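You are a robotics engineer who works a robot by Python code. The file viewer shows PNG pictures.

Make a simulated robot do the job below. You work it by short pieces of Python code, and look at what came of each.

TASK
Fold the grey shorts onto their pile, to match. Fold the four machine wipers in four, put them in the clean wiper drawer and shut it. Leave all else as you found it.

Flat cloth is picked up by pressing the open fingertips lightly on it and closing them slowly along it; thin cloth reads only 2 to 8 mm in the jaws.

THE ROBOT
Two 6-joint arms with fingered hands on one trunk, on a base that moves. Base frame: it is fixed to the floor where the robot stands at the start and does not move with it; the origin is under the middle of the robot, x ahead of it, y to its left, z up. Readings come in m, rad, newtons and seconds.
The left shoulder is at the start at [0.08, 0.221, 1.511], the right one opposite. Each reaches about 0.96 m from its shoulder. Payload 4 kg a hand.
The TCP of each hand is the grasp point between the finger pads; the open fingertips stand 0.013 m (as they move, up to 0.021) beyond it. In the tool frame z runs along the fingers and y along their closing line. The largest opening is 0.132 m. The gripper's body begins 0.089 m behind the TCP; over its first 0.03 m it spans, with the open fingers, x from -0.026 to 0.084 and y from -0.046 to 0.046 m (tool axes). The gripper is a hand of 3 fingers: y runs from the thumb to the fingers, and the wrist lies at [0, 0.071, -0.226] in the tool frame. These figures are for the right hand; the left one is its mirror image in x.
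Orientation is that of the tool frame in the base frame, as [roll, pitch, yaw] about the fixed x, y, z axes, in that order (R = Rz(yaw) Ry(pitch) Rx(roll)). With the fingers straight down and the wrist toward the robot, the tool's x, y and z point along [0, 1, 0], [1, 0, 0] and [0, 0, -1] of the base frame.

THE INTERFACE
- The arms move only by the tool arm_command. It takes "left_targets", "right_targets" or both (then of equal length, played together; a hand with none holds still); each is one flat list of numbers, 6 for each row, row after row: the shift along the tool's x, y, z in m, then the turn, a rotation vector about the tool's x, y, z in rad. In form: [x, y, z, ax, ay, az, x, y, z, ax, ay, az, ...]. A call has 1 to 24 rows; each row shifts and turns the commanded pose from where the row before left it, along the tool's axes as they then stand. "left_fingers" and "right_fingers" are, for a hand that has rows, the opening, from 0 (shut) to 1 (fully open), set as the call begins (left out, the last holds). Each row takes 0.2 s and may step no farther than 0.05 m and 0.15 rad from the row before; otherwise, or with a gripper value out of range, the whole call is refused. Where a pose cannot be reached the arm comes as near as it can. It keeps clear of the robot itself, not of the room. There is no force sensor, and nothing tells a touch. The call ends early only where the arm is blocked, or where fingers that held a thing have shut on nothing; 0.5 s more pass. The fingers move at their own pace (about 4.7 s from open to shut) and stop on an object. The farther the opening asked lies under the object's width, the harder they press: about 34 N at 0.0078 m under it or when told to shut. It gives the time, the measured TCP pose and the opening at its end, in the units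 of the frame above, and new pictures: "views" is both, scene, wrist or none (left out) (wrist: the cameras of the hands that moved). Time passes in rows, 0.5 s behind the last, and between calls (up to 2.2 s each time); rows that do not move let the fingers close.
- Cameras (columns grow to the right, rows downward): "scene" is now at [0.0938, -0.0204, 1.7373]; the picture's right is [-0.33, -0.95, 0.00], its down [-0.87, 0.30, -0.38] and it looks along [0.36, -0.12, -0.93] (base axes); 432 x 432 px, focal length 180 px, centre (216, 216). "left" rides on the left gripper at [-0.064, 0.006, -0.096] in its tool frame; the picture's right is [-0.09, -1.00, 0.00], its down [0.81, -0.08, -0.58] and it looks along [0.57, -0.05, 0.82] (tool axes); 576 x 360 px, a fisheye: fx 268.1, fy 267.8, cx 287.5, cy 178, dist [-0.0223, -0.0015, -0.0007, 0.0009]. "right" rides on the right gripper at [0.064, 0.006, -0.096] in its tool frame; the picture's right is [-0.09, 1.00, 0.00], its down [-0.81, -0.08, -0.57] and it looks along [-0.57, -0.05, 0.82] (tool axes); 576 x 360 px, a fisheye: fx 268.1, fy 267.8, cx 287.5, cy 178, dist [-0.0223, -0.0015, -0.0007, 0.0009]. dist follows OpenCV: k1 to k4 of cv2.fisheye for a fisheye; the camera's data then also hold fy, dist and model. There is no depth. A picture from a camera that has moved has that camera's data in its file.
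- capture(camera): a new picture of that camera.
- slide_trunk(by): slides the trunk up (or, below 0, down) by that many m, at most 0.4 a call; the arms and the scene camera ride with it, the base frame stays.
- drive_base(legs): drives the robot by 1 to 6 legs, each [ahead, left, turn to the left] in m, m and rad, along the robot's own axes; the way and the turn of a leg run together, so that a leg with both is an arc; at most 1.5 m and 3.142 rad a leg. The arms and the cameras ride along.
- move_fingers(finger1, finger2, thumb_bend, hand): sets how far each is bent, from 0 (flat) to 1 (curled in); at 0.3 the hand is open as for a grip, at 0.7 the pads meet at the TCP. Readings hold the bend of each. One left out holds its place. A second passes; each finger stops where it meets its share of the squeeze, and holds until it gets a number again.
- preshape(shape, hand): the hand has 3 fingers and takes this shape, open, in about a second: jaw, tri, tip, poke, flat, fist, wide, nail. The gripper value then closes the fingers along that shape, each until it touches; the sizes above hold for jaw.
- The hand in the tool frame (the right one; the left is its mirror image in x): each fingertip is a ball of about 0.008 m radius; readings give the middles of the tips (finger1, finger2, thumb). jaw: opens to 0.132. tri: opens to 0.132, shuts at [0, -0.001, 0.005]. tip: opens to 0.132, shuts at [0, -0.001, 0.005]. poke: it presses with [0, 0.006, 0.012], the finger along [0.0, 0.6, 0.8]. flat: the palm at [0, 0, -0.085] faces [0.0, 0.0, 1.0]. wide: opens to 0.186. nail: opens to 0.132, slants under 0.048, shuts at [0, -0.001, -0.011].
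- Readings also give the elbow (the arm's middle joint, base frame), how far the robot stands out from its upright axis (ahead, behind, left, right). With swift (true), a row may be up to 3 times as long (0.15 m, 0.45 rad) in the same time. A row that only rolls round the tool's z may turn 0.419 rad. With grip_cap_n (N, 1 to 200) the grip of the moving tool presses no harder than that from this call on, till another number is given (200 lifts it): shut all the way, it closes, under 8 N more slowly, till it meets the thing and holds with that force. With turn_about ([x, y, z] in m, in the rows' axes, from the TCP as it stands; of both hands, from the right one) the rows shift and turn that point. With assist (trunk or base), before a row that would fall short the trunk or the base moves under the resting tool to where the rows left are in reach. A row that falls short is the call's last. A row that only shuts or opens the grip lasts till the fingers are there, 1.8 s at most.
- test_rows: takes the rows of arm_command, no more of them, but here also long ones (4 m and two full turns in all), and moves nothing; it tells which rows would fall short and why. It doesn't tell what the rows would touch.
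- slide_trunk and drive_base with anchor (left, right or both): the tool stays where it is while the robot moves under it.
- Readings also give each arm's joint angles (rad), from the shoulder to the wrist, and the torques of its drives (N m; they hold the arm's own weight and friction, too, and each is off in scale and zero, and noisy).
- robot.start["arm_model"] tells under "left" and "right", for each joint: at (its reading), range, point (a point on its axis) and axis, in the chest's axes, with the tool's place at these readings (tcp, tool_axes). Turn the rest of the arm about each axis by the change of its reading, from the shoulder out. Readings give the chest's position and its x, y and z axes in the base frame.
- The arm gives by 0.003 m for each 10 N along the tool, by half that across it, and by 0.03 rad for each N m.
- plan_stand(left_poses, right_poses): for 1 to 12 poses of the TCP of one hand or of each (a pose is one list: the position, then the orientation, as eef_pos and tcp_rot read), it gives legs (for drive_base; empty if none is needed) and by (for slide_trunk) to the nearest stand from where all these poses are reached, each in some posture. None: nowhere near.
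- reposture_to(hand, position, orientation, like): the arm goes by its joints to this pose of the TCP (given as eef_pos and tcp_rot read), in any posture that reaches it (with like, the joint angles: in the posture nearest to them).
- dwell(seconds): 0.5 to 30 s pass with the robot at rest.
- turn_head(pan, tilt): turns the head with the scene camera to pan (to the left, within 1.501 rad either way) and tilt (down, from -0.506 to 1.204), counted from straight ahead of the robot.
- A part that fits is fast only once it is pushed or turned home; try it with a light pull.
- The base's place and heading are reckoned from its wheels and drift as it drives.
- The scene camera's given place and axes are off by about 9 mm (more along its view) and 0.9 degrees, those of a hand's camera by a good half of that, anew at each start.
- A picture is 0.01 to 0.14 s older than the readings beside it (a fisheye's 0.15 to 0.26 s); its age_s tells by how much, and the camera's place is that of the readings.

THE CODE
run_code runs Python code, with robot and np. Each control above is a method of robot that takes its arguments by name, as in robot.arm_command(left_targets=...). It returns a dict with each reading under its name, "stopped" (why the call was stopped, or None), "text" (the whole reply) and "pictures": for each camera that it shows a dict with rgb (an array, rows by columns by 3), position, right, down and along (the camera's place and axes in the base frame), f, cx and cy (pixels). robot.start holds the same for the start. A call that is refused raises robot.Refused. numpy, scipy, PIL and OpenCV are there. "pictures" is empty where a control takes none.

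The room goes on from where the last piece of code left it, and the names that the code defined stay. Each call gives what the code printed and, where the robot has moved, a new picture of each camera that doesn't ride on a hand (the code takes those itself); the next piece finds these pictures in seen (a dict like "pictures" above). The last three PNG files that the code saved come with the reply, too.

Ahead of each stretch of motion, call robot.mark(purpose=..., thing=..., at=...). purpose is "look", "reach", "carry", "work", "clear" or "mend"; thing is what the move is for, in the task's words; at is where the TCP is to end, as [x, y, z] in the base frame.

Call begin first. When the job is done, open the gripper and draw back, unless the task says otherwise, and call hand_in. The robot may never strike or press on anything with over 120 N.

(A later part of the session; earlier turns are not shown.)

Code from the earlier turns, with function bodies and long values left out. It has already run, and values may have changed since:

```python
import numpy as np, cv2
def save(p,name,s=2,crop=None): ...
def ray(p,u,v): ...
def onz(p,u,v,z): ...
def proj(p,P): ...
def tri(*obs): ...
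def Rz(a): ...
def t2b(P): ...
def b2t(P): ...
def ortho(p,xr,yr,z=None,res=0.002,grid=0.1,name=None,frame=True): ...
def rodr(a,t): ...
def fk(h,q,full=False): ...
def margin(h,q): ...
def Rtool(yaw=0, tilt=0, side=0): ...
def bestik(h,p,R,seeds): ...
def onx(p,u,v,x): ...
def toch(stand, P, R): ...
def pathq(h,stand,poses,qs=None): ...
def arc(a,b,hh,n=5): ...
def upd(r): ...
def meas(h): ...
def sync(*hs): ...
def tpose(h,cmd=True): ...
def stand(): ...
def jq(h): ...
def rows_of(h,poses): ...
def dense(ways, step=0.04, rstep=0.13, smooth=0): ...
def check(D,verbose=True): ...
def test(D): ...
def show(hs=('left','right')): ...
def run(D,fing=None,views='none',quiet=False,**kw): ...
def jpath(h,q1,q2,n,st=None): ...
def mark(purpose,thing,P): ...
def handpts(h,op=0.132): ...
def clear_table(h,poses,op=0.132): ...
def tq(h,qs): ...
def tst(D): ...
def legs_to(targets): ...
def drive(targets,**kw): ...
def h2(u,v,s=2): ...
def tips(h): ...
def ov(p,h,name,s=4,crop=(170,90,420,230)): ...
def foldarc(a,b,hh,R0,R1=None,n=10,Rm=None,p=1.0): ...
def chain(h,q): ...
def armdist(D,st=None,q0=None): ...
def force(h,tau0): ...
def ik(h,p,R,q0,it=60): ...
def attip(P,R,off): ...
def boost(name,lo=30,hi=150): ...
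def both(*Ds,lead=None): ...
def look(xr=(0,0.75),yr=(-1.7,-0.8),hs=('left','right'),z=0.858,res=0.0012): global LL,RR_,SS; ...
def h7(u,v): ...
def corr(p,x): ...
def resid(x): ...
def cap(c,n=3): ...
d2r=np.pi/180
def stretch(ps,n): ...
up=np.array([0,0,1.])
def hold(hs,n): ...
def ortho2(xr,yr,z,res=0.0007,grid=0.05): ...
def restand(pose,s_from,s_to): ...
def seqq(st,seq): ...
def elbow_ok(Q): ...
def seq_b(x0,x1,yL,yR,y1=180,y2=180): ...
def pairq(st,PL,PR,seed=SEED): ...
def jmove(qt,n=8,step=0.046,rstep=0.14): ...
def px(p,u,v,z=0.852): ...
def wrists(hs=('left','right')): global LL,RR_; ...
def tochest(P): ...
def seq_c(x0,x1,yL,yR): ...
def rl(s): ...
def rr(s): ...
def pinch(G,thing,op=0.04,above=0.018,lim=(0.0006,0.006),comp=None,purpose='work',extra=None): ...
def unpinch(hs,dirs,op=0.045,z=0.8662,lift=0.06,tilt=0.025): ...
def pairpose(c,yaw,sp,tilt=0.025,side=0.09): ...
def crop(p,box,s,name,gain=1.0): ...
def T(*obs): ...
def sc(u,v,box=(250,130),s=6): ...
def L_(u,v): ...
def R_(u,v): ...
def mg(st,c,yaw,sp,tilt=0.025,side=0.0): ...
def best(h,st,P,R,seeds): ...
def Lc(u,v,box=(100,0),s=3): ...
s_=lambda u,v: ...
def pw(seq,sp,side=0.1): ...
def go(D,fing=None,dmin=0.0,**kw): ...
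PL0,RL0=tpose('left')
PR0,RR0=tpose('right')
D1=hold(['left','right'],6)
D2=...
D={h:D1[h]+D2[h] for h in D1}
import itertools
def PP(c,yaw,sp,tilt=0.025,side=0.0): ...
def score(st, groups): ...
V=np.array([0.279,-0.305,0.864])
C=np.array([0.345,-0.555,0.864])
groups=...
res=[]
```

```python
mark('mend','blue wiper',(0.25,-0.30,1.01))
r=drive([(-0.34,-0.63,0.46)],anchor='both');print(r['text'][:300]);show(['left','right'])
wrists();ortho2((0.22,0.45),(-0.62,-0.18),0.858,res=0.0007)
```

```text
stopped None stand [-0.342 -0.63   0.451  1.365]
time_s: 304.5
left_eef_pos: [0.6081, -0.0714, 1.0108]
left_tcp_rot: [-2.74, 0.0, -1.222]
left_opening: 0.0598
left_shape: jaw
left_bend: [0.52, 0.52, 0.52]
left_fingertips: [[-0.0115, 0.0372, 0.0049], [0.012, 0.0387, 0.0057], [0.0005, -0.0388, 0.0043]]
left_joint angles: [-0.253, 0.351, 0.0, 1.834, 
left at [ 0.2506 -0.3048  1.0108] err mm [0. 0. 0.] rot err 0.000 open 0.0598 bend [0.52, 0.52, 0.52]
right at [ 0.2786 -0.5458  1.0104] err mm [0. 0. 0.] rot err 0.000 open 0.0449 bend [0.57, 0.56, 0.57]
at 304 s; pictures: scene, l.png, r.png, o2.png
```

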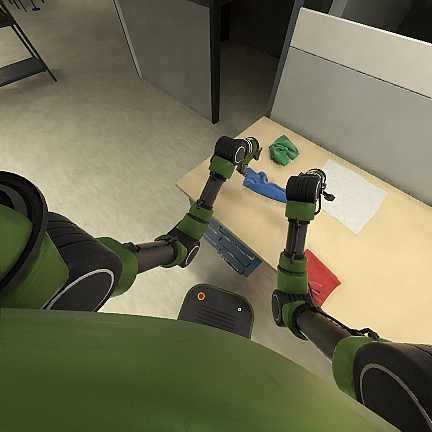

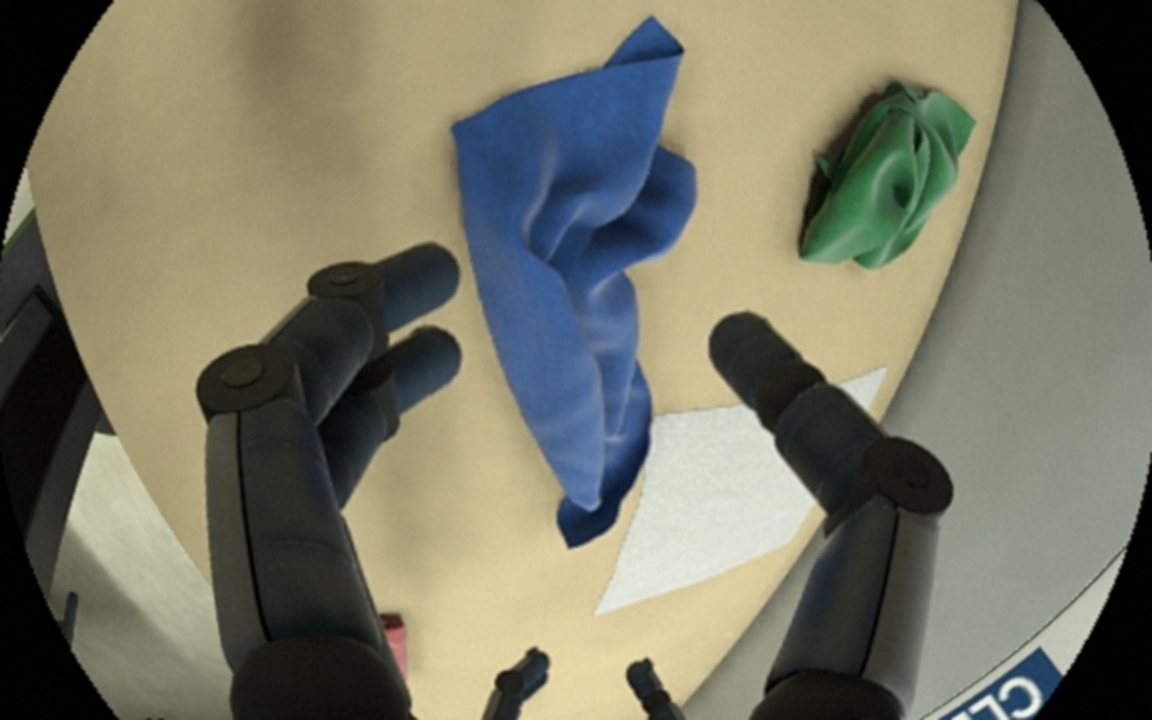

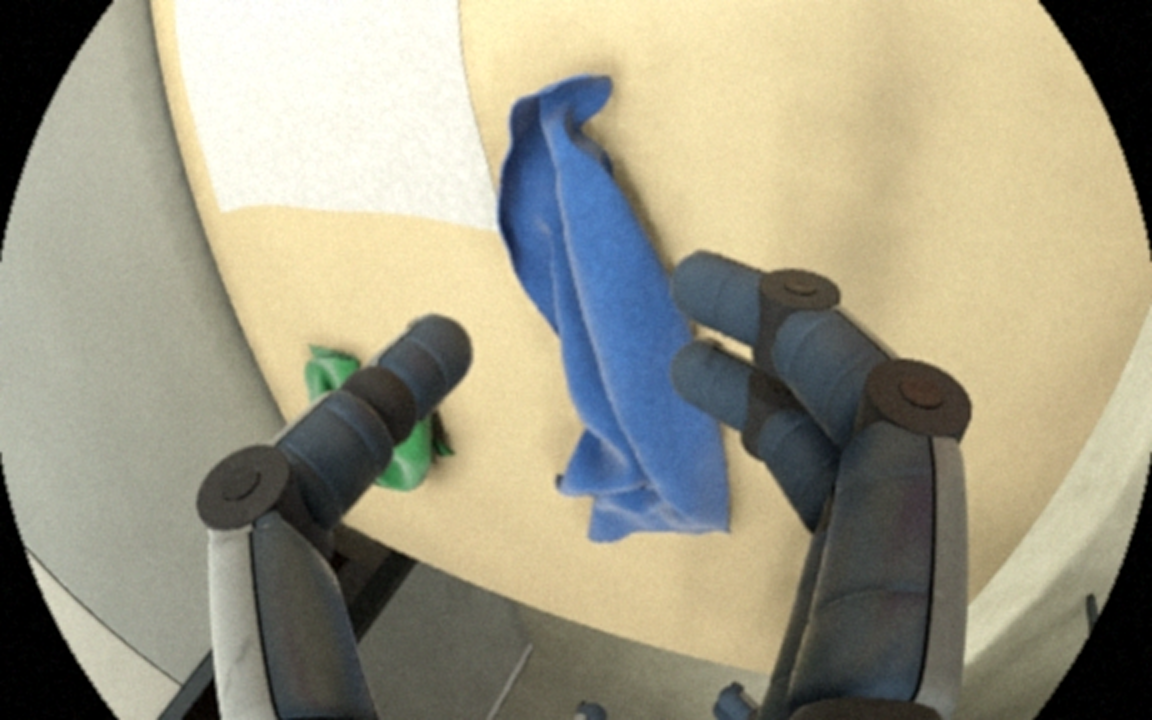

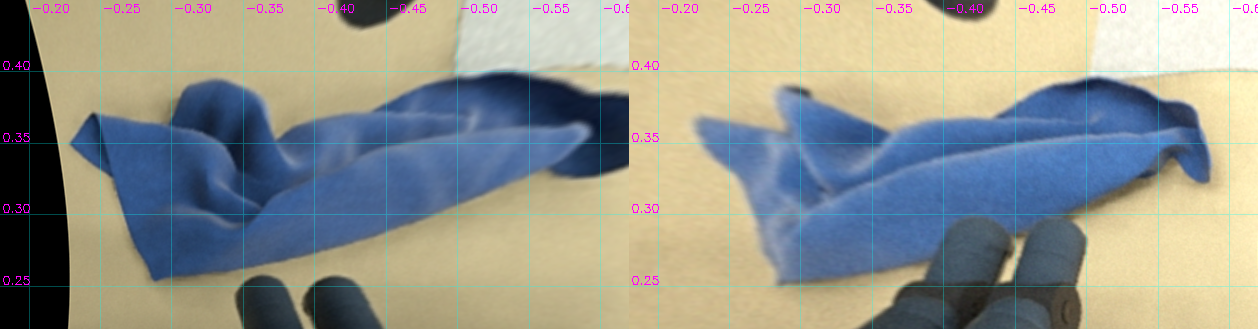

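```python
LL=cap('left',4);RR_=cap('right',4)
crop(LL,(205,0,365,150),7,'l.png',1.6);crop(RR_,(235,25,335,135),8,'r.png',1.2);crop(RR_,(270,190,380,285),8,'r2.png',1.2)
print('C tip',T(L_(570,547),R_(610,78)),'ridge end',T(L_(595,508),R_(545,95)),'V',T(L_(453,128),R_(729,531)))
```

```text
C tip (array([ 0.318, -0.587,  0.888]), array([0.006, 0.006])) ridge end (array([ 0.354, -0.579,  0.866]), array([0.001, 0.001])) V (array([ 0.253, -0.288,  0.86 ]), array([0.002, 0.002]))
at 304 s; pictures: l.png, r.png, r2.png
```

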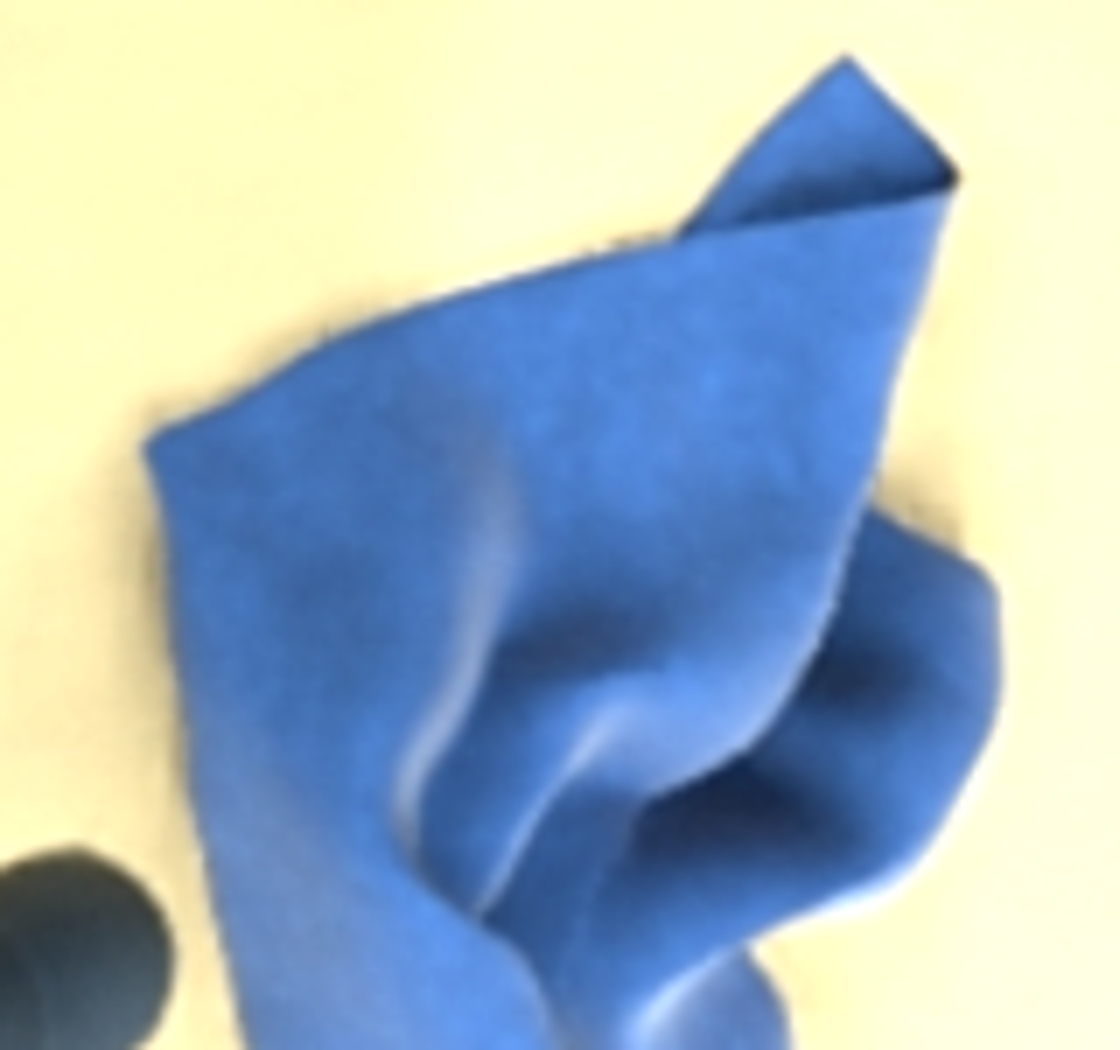

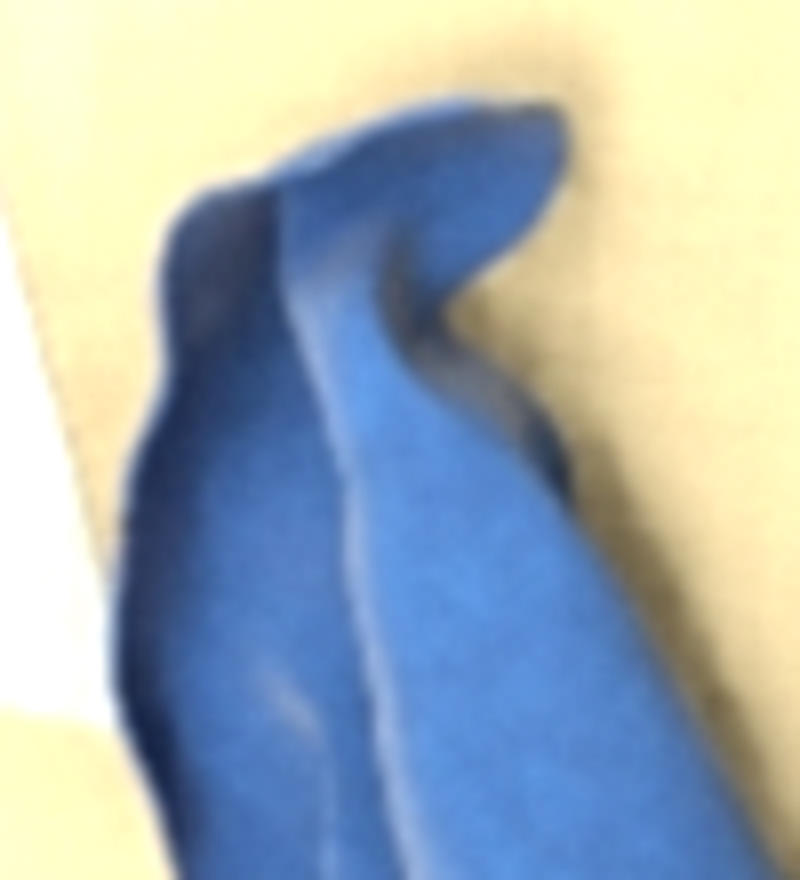

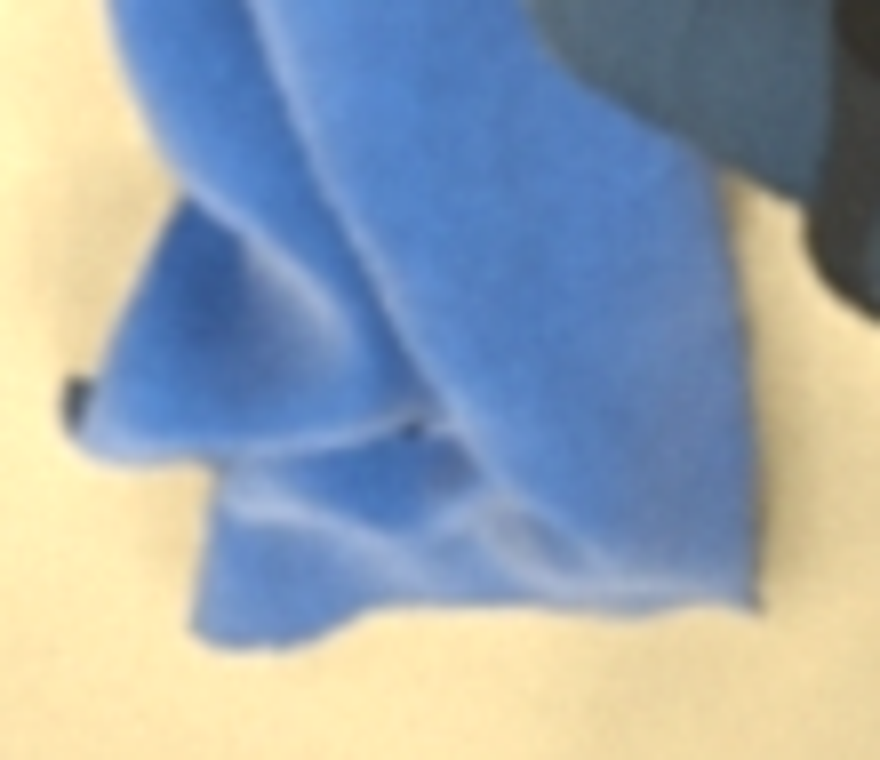

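```python
G={'left':(np.array([0.276,-0.305,0.8632]),Rtool(167*d2r,-0.02)),'right':(np.array([0.346,-0.553,0.866]),Rtool(180*d2r,0.025))}
D=dense({h:[(G[h][0]+0.045*up,G[h][1]),(G[h][0]+0.015*up,G[h][1]),G[h]] for h in G},step=[0.03,0.015,0.006])
mark('mend','blue wiper',G['left'][0])
r=go(D,fing={'left':0.046,'right':0.066})
wrists()
```

```text
left 11 rows, min margin 0.100 at 0, max dq 0.14 end q [-0.26  0.57  0.    1.15  0.31 -1.07  2.67]
right 11 rows, min margin 0.314 at 4, max dq 0.13 end q [-0.04  0.38  0.    1.47 -0.31 -1.26 -2.65]
every row is in reach armdist 0.245
left at [ 0.276  -0.3052  0.8655] err mm [ 0.  -0.2  2.3] rot err 0.006 open 0.0452 bend [0.56, 0.56, 0.56]
right at [ 0.3466 -0.5537  0.8653] err mm [ 0.6 -0.7 -0.7] rot err 0.003 open 0.066 bend [0.5, 0.5, 0.5]
at 308 s; pictures: scene, l.png, r.png
```

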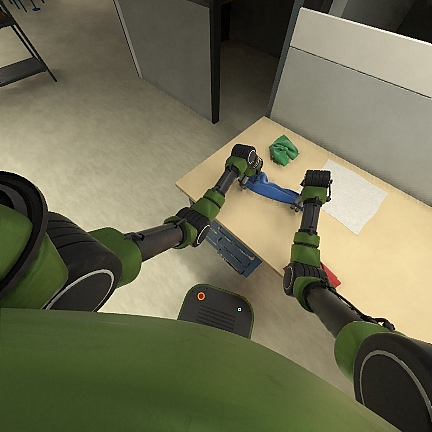

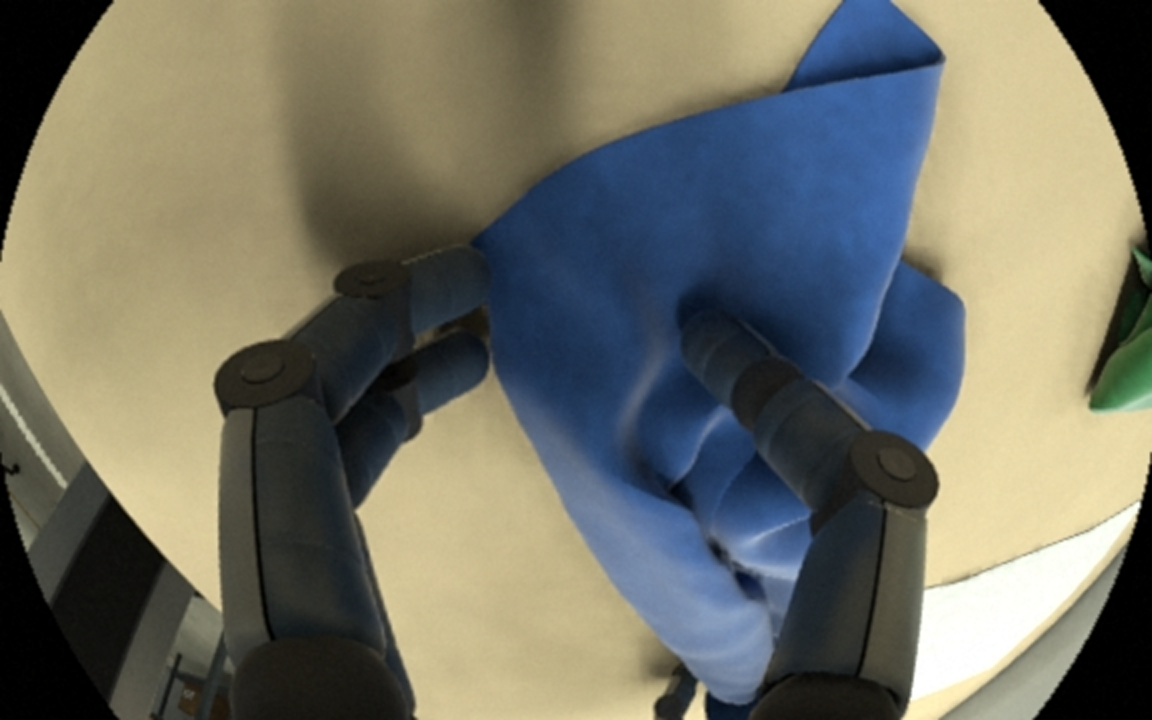

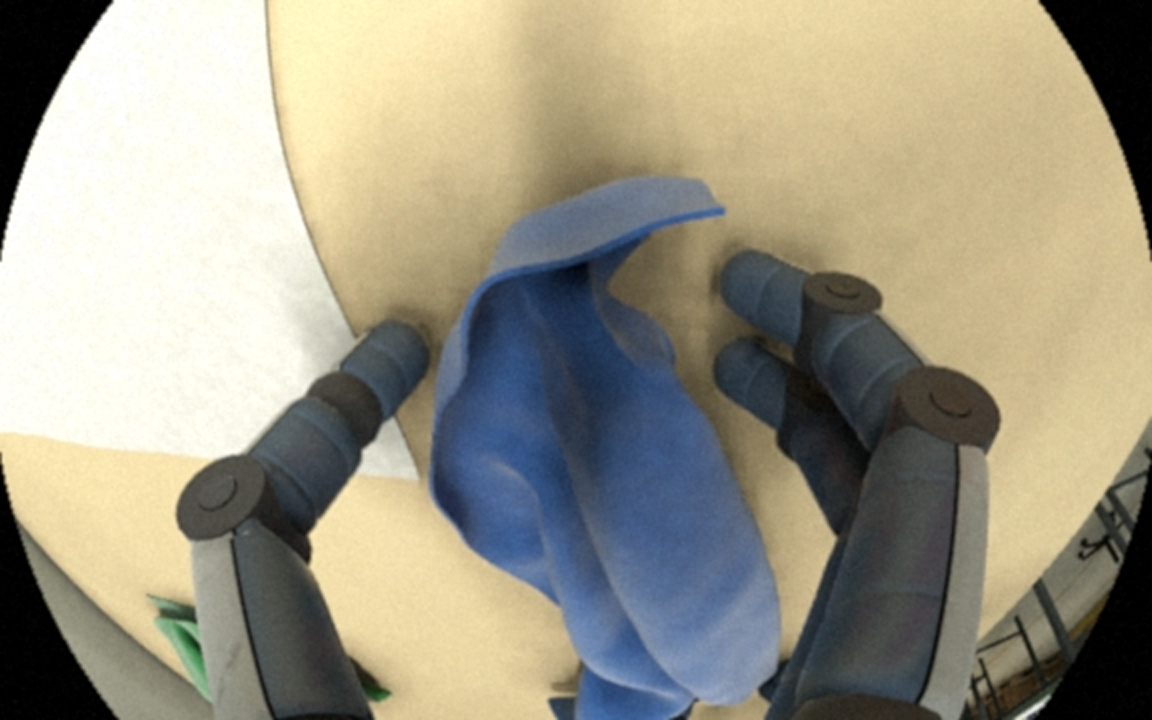

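```python
PL0,RL0=tpose('left');PR0,RR0=tpose('right')
D={'left':[(PL0+np.array([0.002*0,0,0]),RL0)]*13,'right':[(PR0+np.array([0,-0.012,-0.001])*min(1,(i+1)/2),RR0) for i in range(13)]}
run(D,fing={'left':0,'right':0})
sp=np.linalg.norm(tpose('left')[0]-tpose('right')[0]);print(sp)
W=pw([((0.31,-0.42,0.93),180,-0.15),((0.26,-0.38,1.06),174,-0.45),((0.13,-0.34,1.18),172,-0.6)],0.27,side=0.0)
W['left'][0]=(np.array([0.285,-0.295,0.93]),Rtool(167*d2r,-0.15));W['right'][0]=(np.array([0.335,-0.556,0.93]),Rtool(178*d2r,-0.15))
D=dense(W,step=0.03,smooth=1)
go(D)
wrists();SS=cap('scene');crop(SS,(190,80,350,240),5,'s.png',1.3)
```

```text
left at [ 0.2762 -0.3053  0.8658] err mm [ 0.2 -0.3  2.6] rot err 0.004 open 0.0 bend [0.7, 0.7, 0.7]
right at [ 0.3458 -0.5658  0.8656] err mm [-0.2 -0.8  0.6] rot err 0.005 open 0.0 bend [0.71, 0.71, 0.7]
0.26926425681846433
left 14 rows, min margin 0.185 at 13, max dq 0.09 end q [ 0.13  0.45  0.    2.19  0.69 -1.46  2.82]
right 14 rows, min margin 0.250 at 13, max dq 0.10 end q [-0.84  0.39  0.    2.3  -1.32 -1.76 -2.69]
every row is in reach armdist 0.249
left at [ 0.149  -0.2071  1.1802] err mm [ 0.2 -0.8  0.2] rot err 0.003 open 0.0 bend [0.7, 0.7, 0.7]
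right at [ 0.1112 -0.4743  1.18  ] err mm [-0.  -0.6  0. ] rot err 0.006 open 0.0 bend [0.71, 0.71, 0.71]
at 317 s; pictures: scene, l.png, r.png, s.png
```

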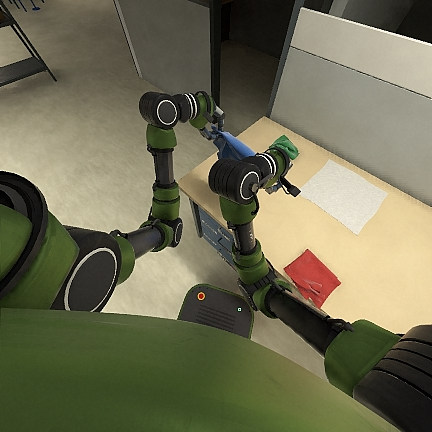

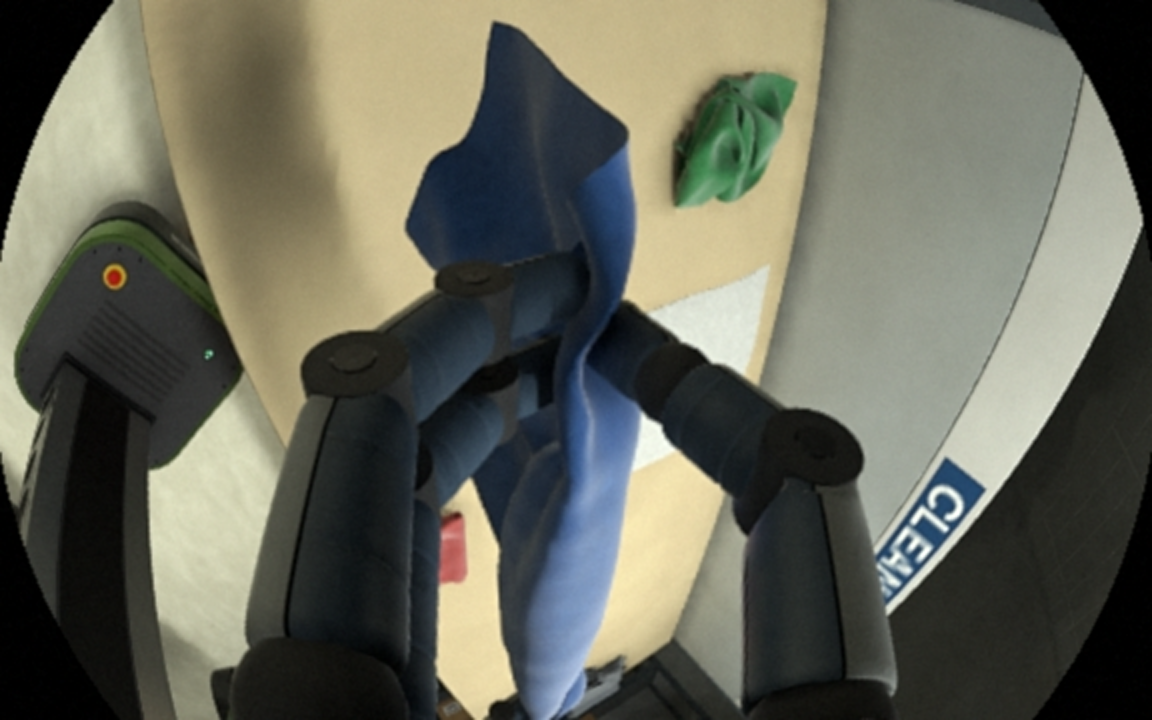

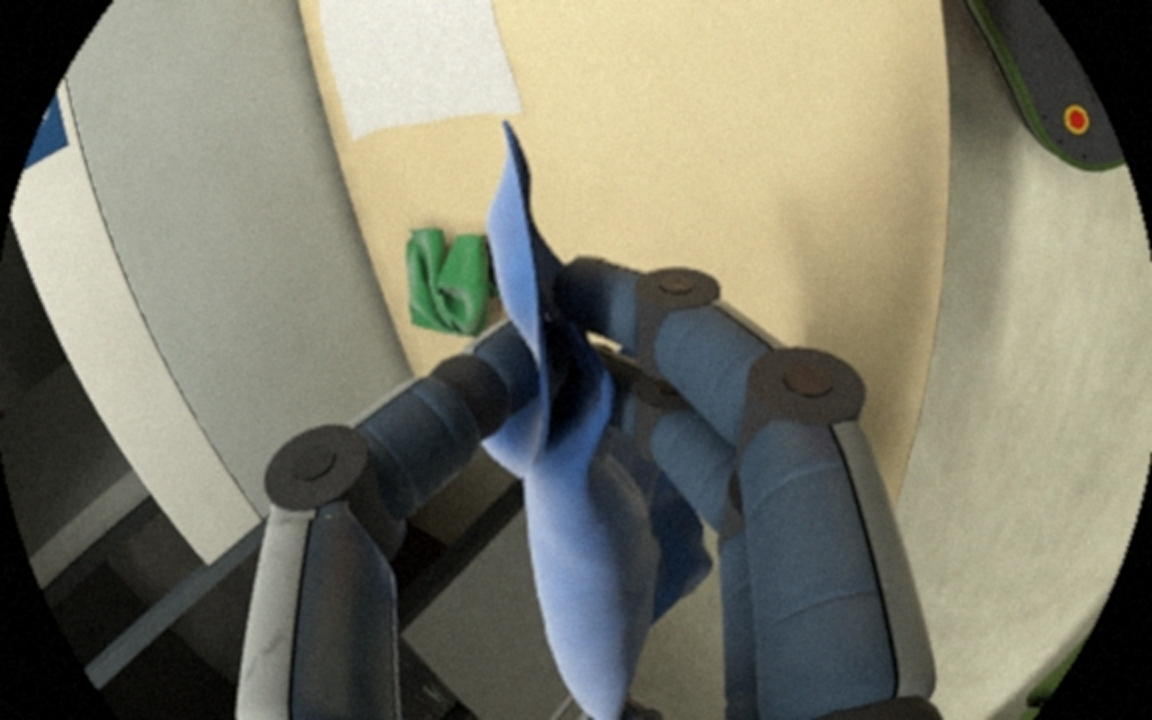

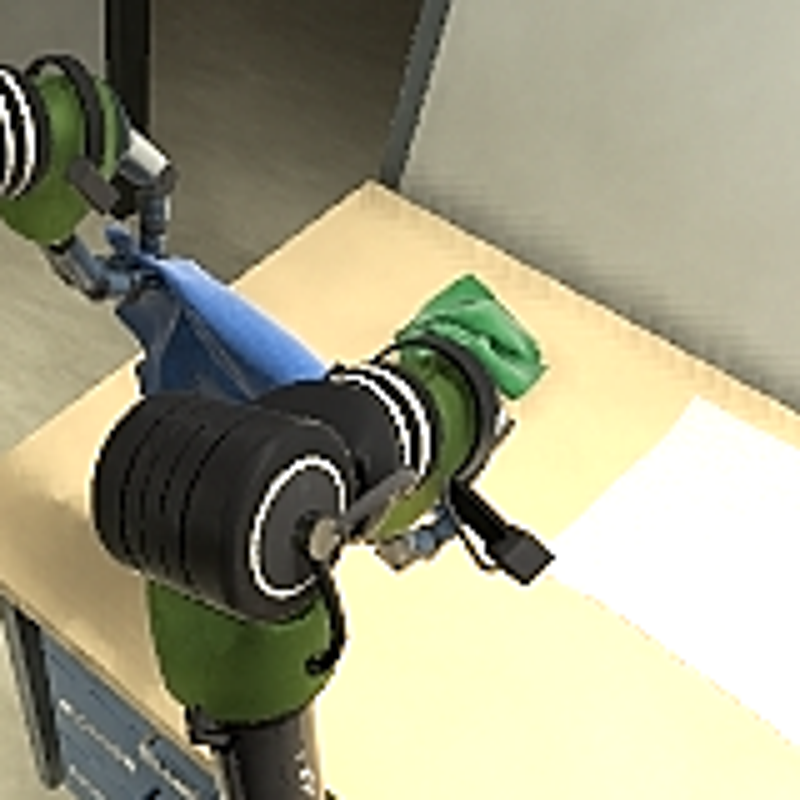

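```python
W=pw([((0.10,-0.335,1.13),172,-0.6),((0.22,-0.34,1.02),174,-0.5),((0.345,-0.345,0.90),176,-0.45)],0.278,side=0.0)
D=dense(W,step=0.03,smooth=1)
mark('mend','blue wiper',(0.345,-0.345,0.90))
go(D)
wrists();look((-0.05,0.55),(-0.7,0.0))
```

```text
left 14 rows, min margin 0.231 at 0, max dq 0.16 end q [-0.11  0.63  0.    1.02  0.66 -0.64  2.41]
right 14 rows, min margin 0.242 at 1, max dq 0.09 end q [-0.3   0.26  0.    1.59 -0.86 -1.06 -2.21]
every row is in reach armdist 0.238
left at [ 0.3547 -0.2084  0.8996] err mm [ 0.  -2.1 -0.4] rot err 0.002 open 0.0 bend [0.7, 0.7, 0.7]
right at [ 0.335  -0.4852  0.8989] err mm [-0.3 -1.5 -1.1] rot err 0.006 open 0.0 bend [0.71, 0.71, 0.71]
at 320 s; pictures: scene, l.png, r.png, o.png
```

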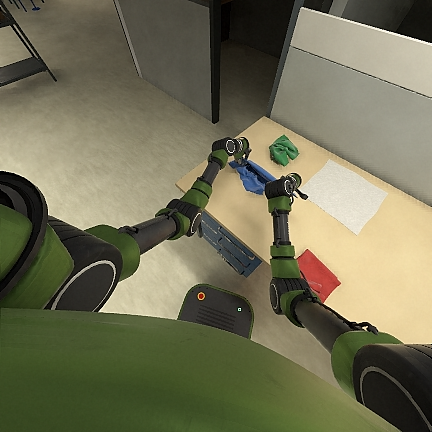

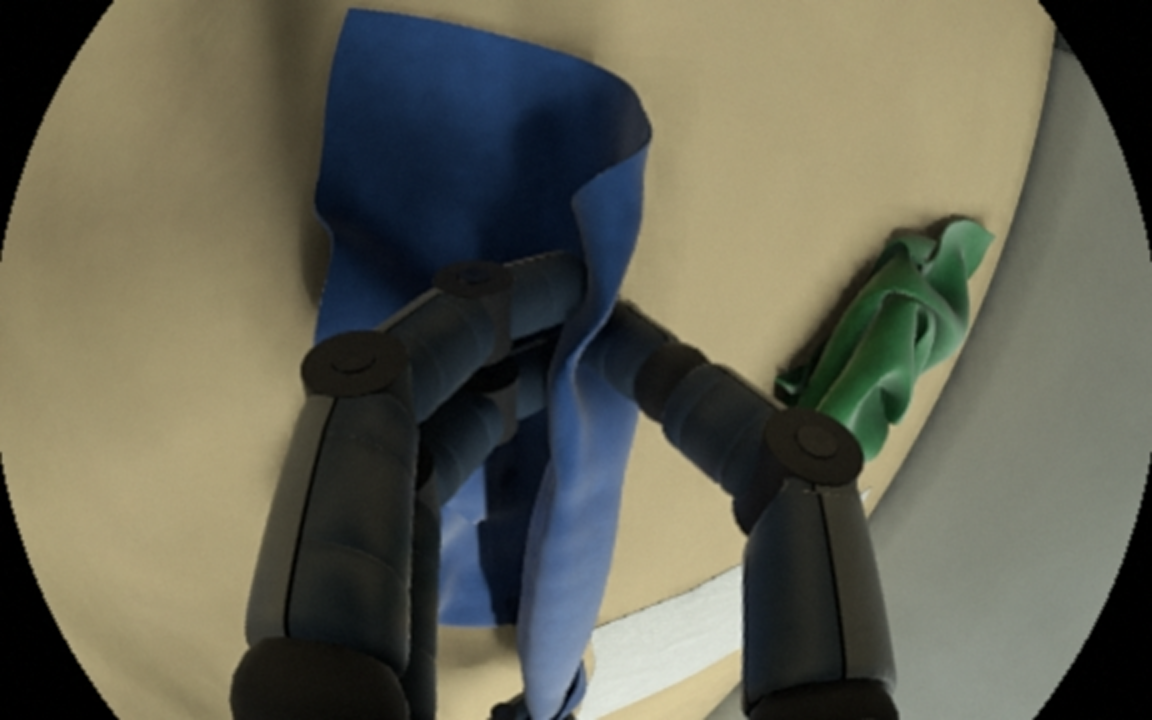

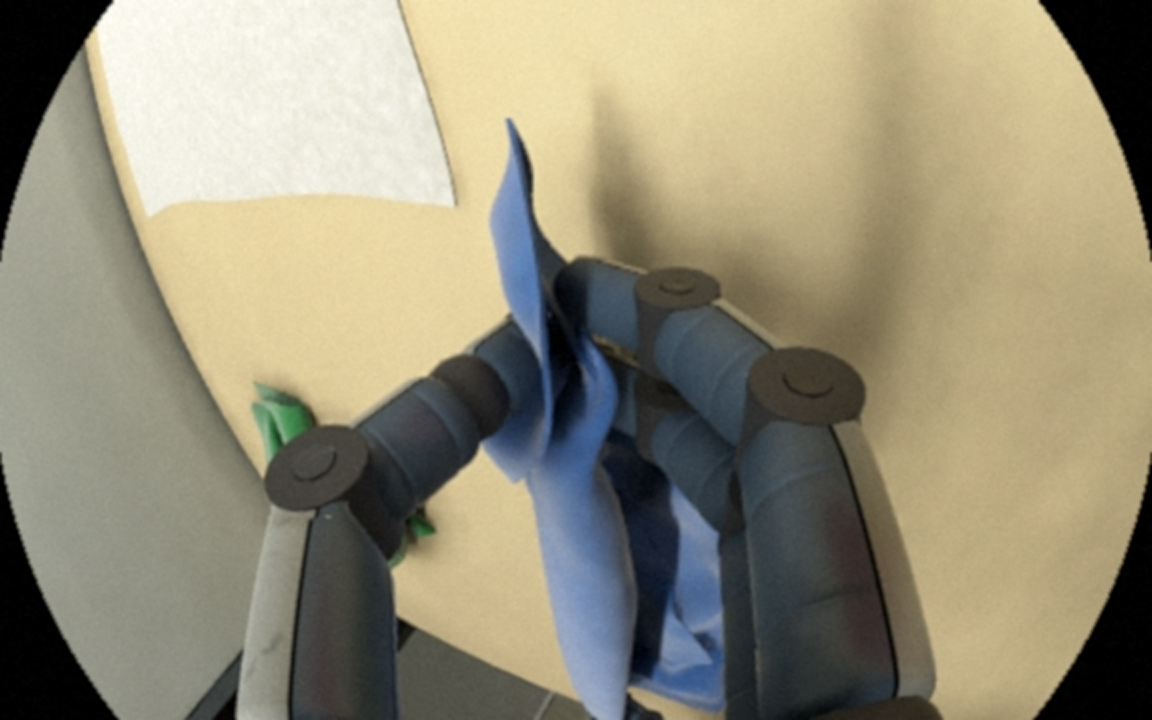

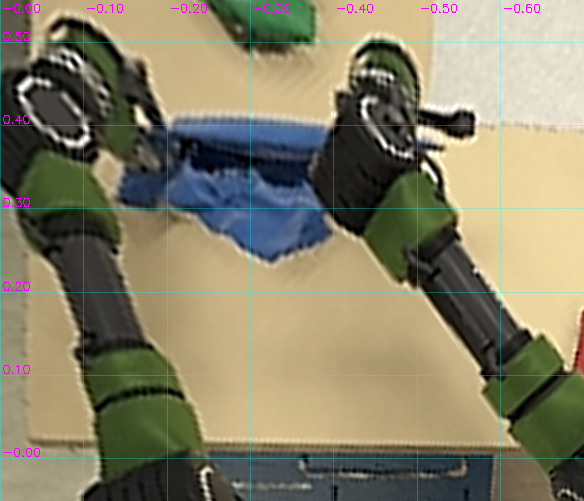

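```python
SS=cap('scene',6);crop(SS,(222,145,292,205),13,'s.png',1.5);crop(LL,(140,200,340,360),5,'l.png',1.8);crop(RR_,(240,190,400,360),6,'r.png',1.3)
```

```text
at 320 s; pictures: s.png, l.png, r.png
```

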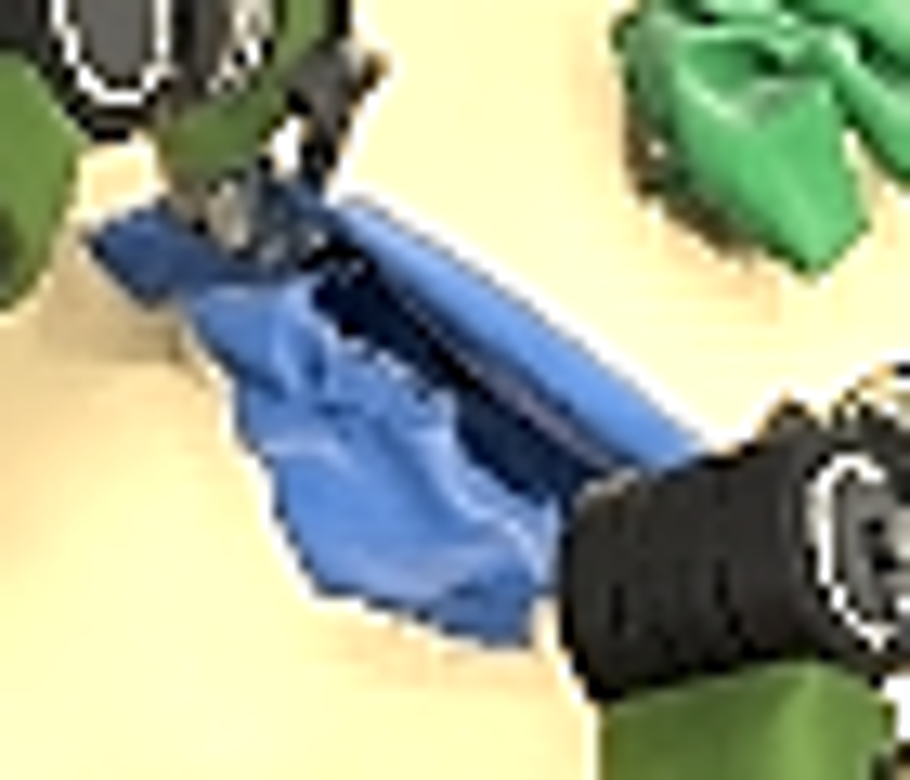

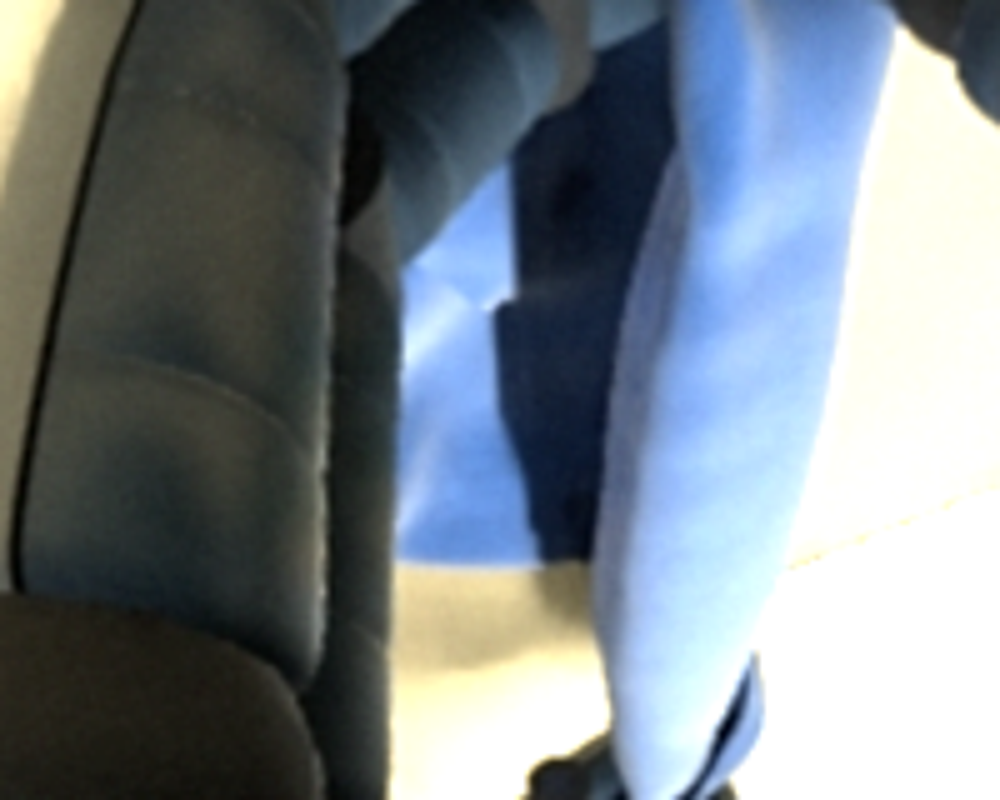

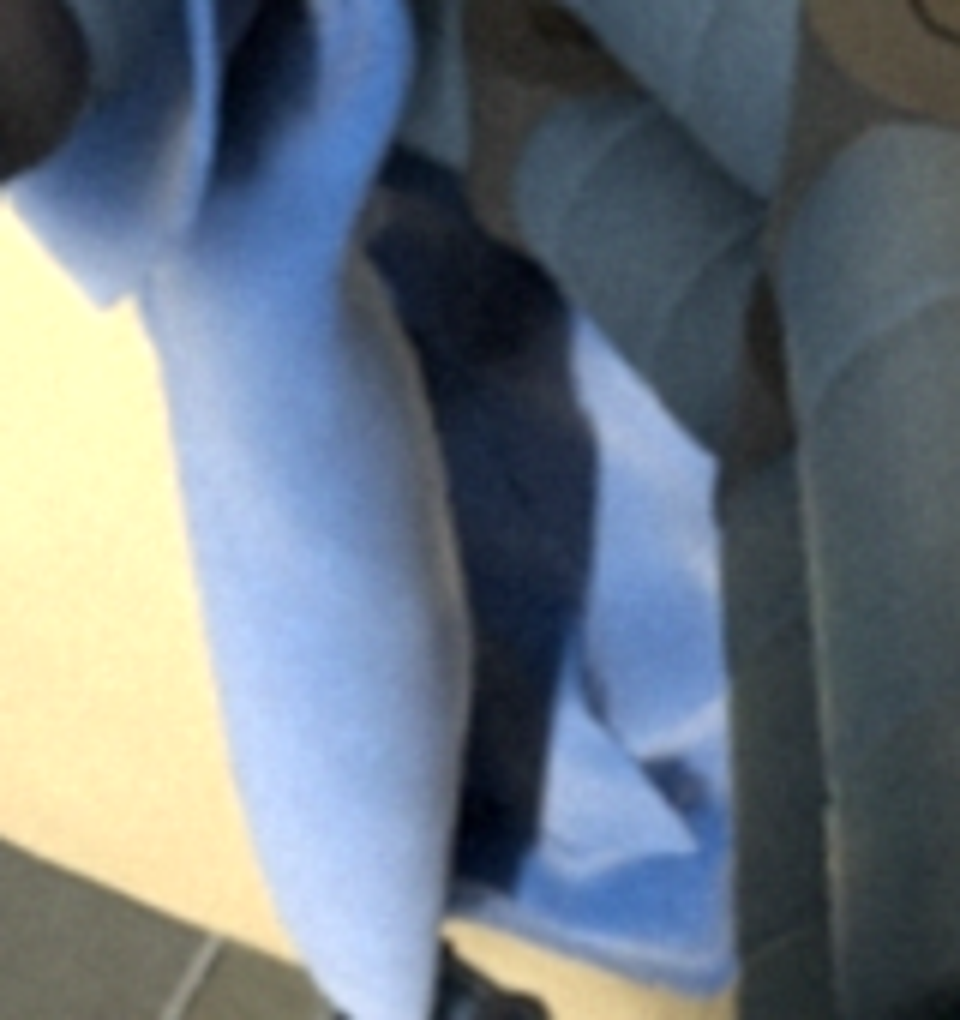

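```python
mark('clear','blue wiper',(0.27,-0.30,1.0))
PL0,RL0=tpose('left');PR0,RR0=tpose('right')
D1={'left':[(PL0+np.array([0.002,0,0])*i,RL0) for i in range(1,7)],'right':[(PR0+np.array([0.002,0,0])*i,RR0) for i in range(1,7)]}
D2={}
for h,P0,R0,Pe in (('left',PL0,RL0,np.array([0.27,-0.175,0.99])),('right',PR0,RR0,np.array([0.26,-0.42,0.99]))):
    Re=Rtool(168*d2r,-0.2)
    D2[h]=stretch([D1[h][-1],(P0+np.array([0.005,0,0.045]),R0),((P0+Pe)/2+0.035*up,Rtool(172*d2r,-0.35)),(Pe,Re)],8)[1:]
D={h:D1[h]+D2[h] for h in D1}
go(D,fing={'left':0.044,'right':0.048})
wrists();ortho2((0.19,0.46),(-0.56,-0.10),0.856,res=0.0007)
```

```text
left 13 rows, min margin 0.457 at 10, max dq 0.12 end q [-0.01  0.63  0.    1.37  0.52 -1.26  2.53]
right 13 rows, min margin 0.405 at 12, max dq 0.11 end q [-0.44  0.46  0.    1.67 -0.77 -1.6  -2.29]
every row is in reach armdist 0.221
left at [ 0.2702 -0.1765  0.9896] err mm [ 0.2 -1.5 -0.4] rot err 0.003 open 0.0462 bend [0.56, 0.57, 0.56]
right at [ 0.2596 -0.4214  0.9889] err mm [-0.4 -1.4 -1.1] rot err 0.005 open 0.0493 bend [0.55, 0.55, 0.55]
at 324 s; pictures: scene, l.png, r.png, o2.png
```

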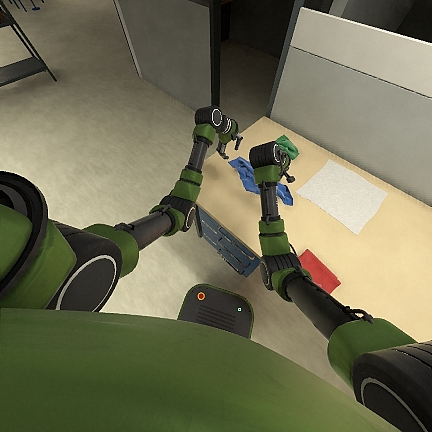

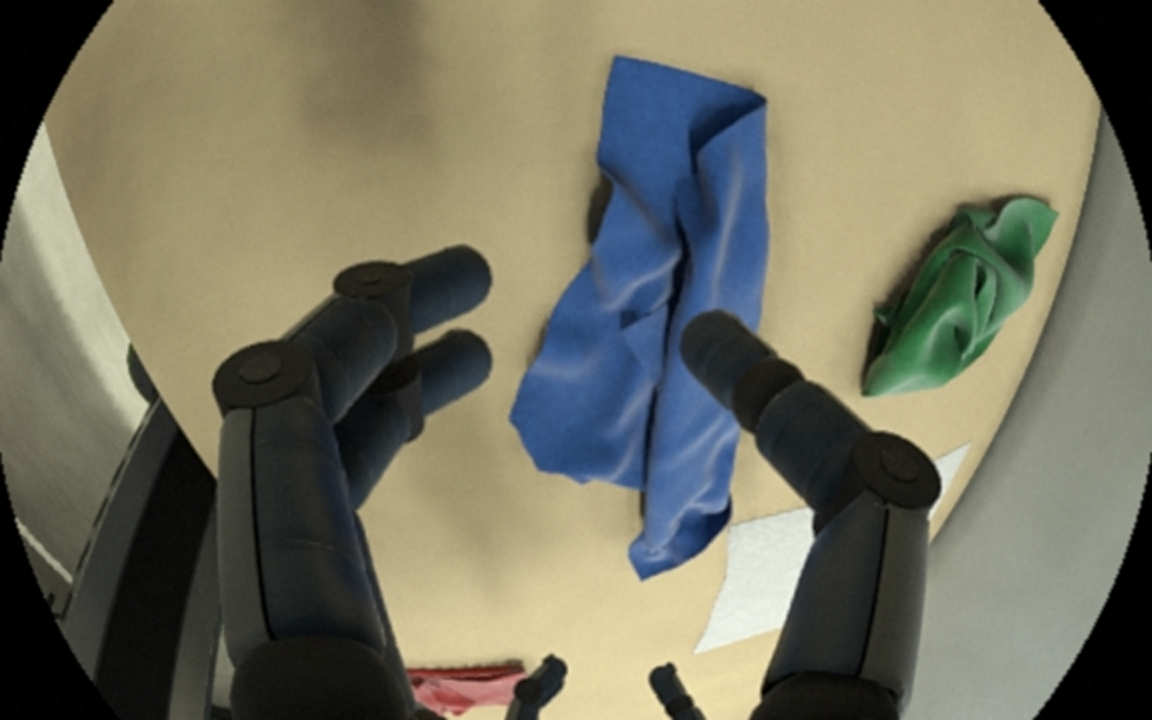

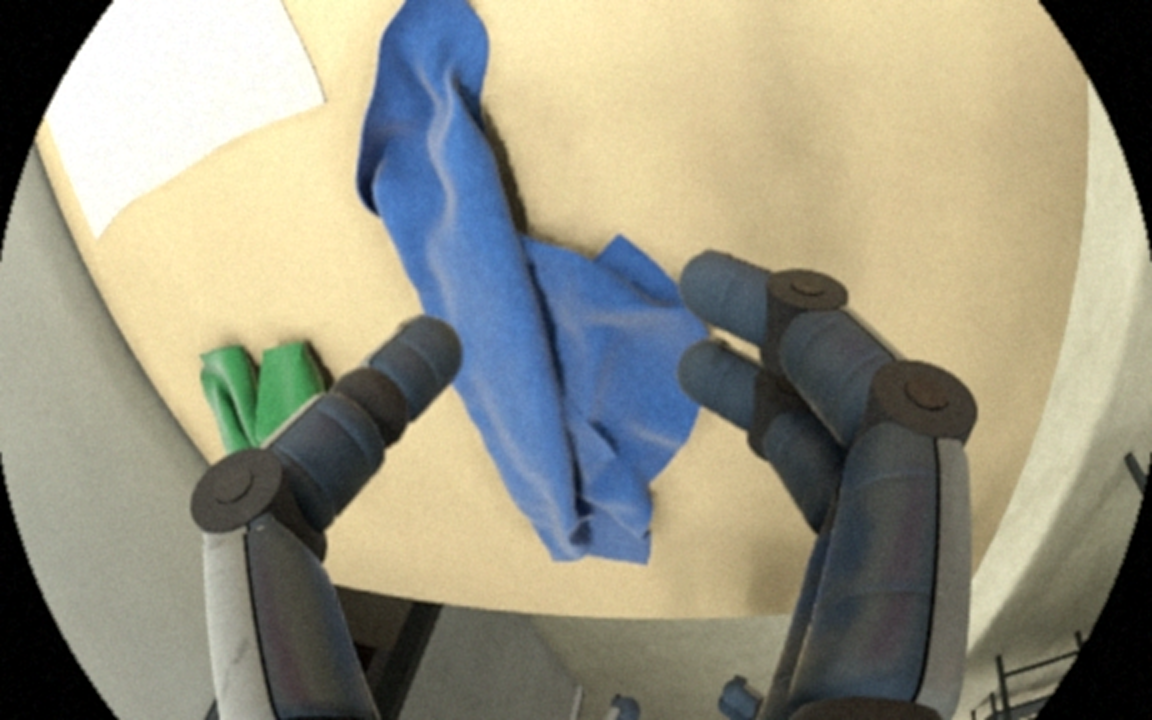

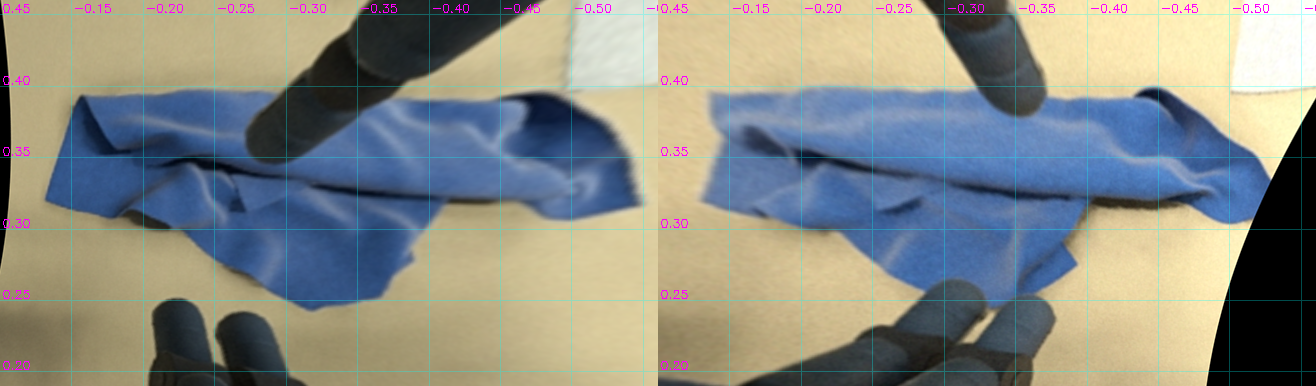

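```python
LL=cap('left',5);RR_=cap('right',5)
crop(RR_,(245,100,375,290),6,'r.png',1.25);crop(LL,(245,110,375,260),7,'l.png',1.7)
for n,c in dict(D=(621,235),b1=(592,260),b2=(688,298),E=(711,335),f=(525,235)).items(): print(n,px(RR_,*c,0.853).round(3))
print('B',px(LL,615,56).round(3),px(LL,598,158).round(3),px(LL,766,98,0.86).round(3))
```

```text
D [ 0.275 -0.391  0.853]
b1 [ 0.292 -0.382  0.853]
b2 [ 0.251 -0.353  0.853]
E [ 0.244 -0.33   0.853]
f [ 0.32  -0.401  0.853]
B [ 0.321 -0.132  0.852] [ 0.309 -0.179  0.852] [ 0.391 -0.155  0.86 ]
at 324 s; pictures: r.png, l.png
```

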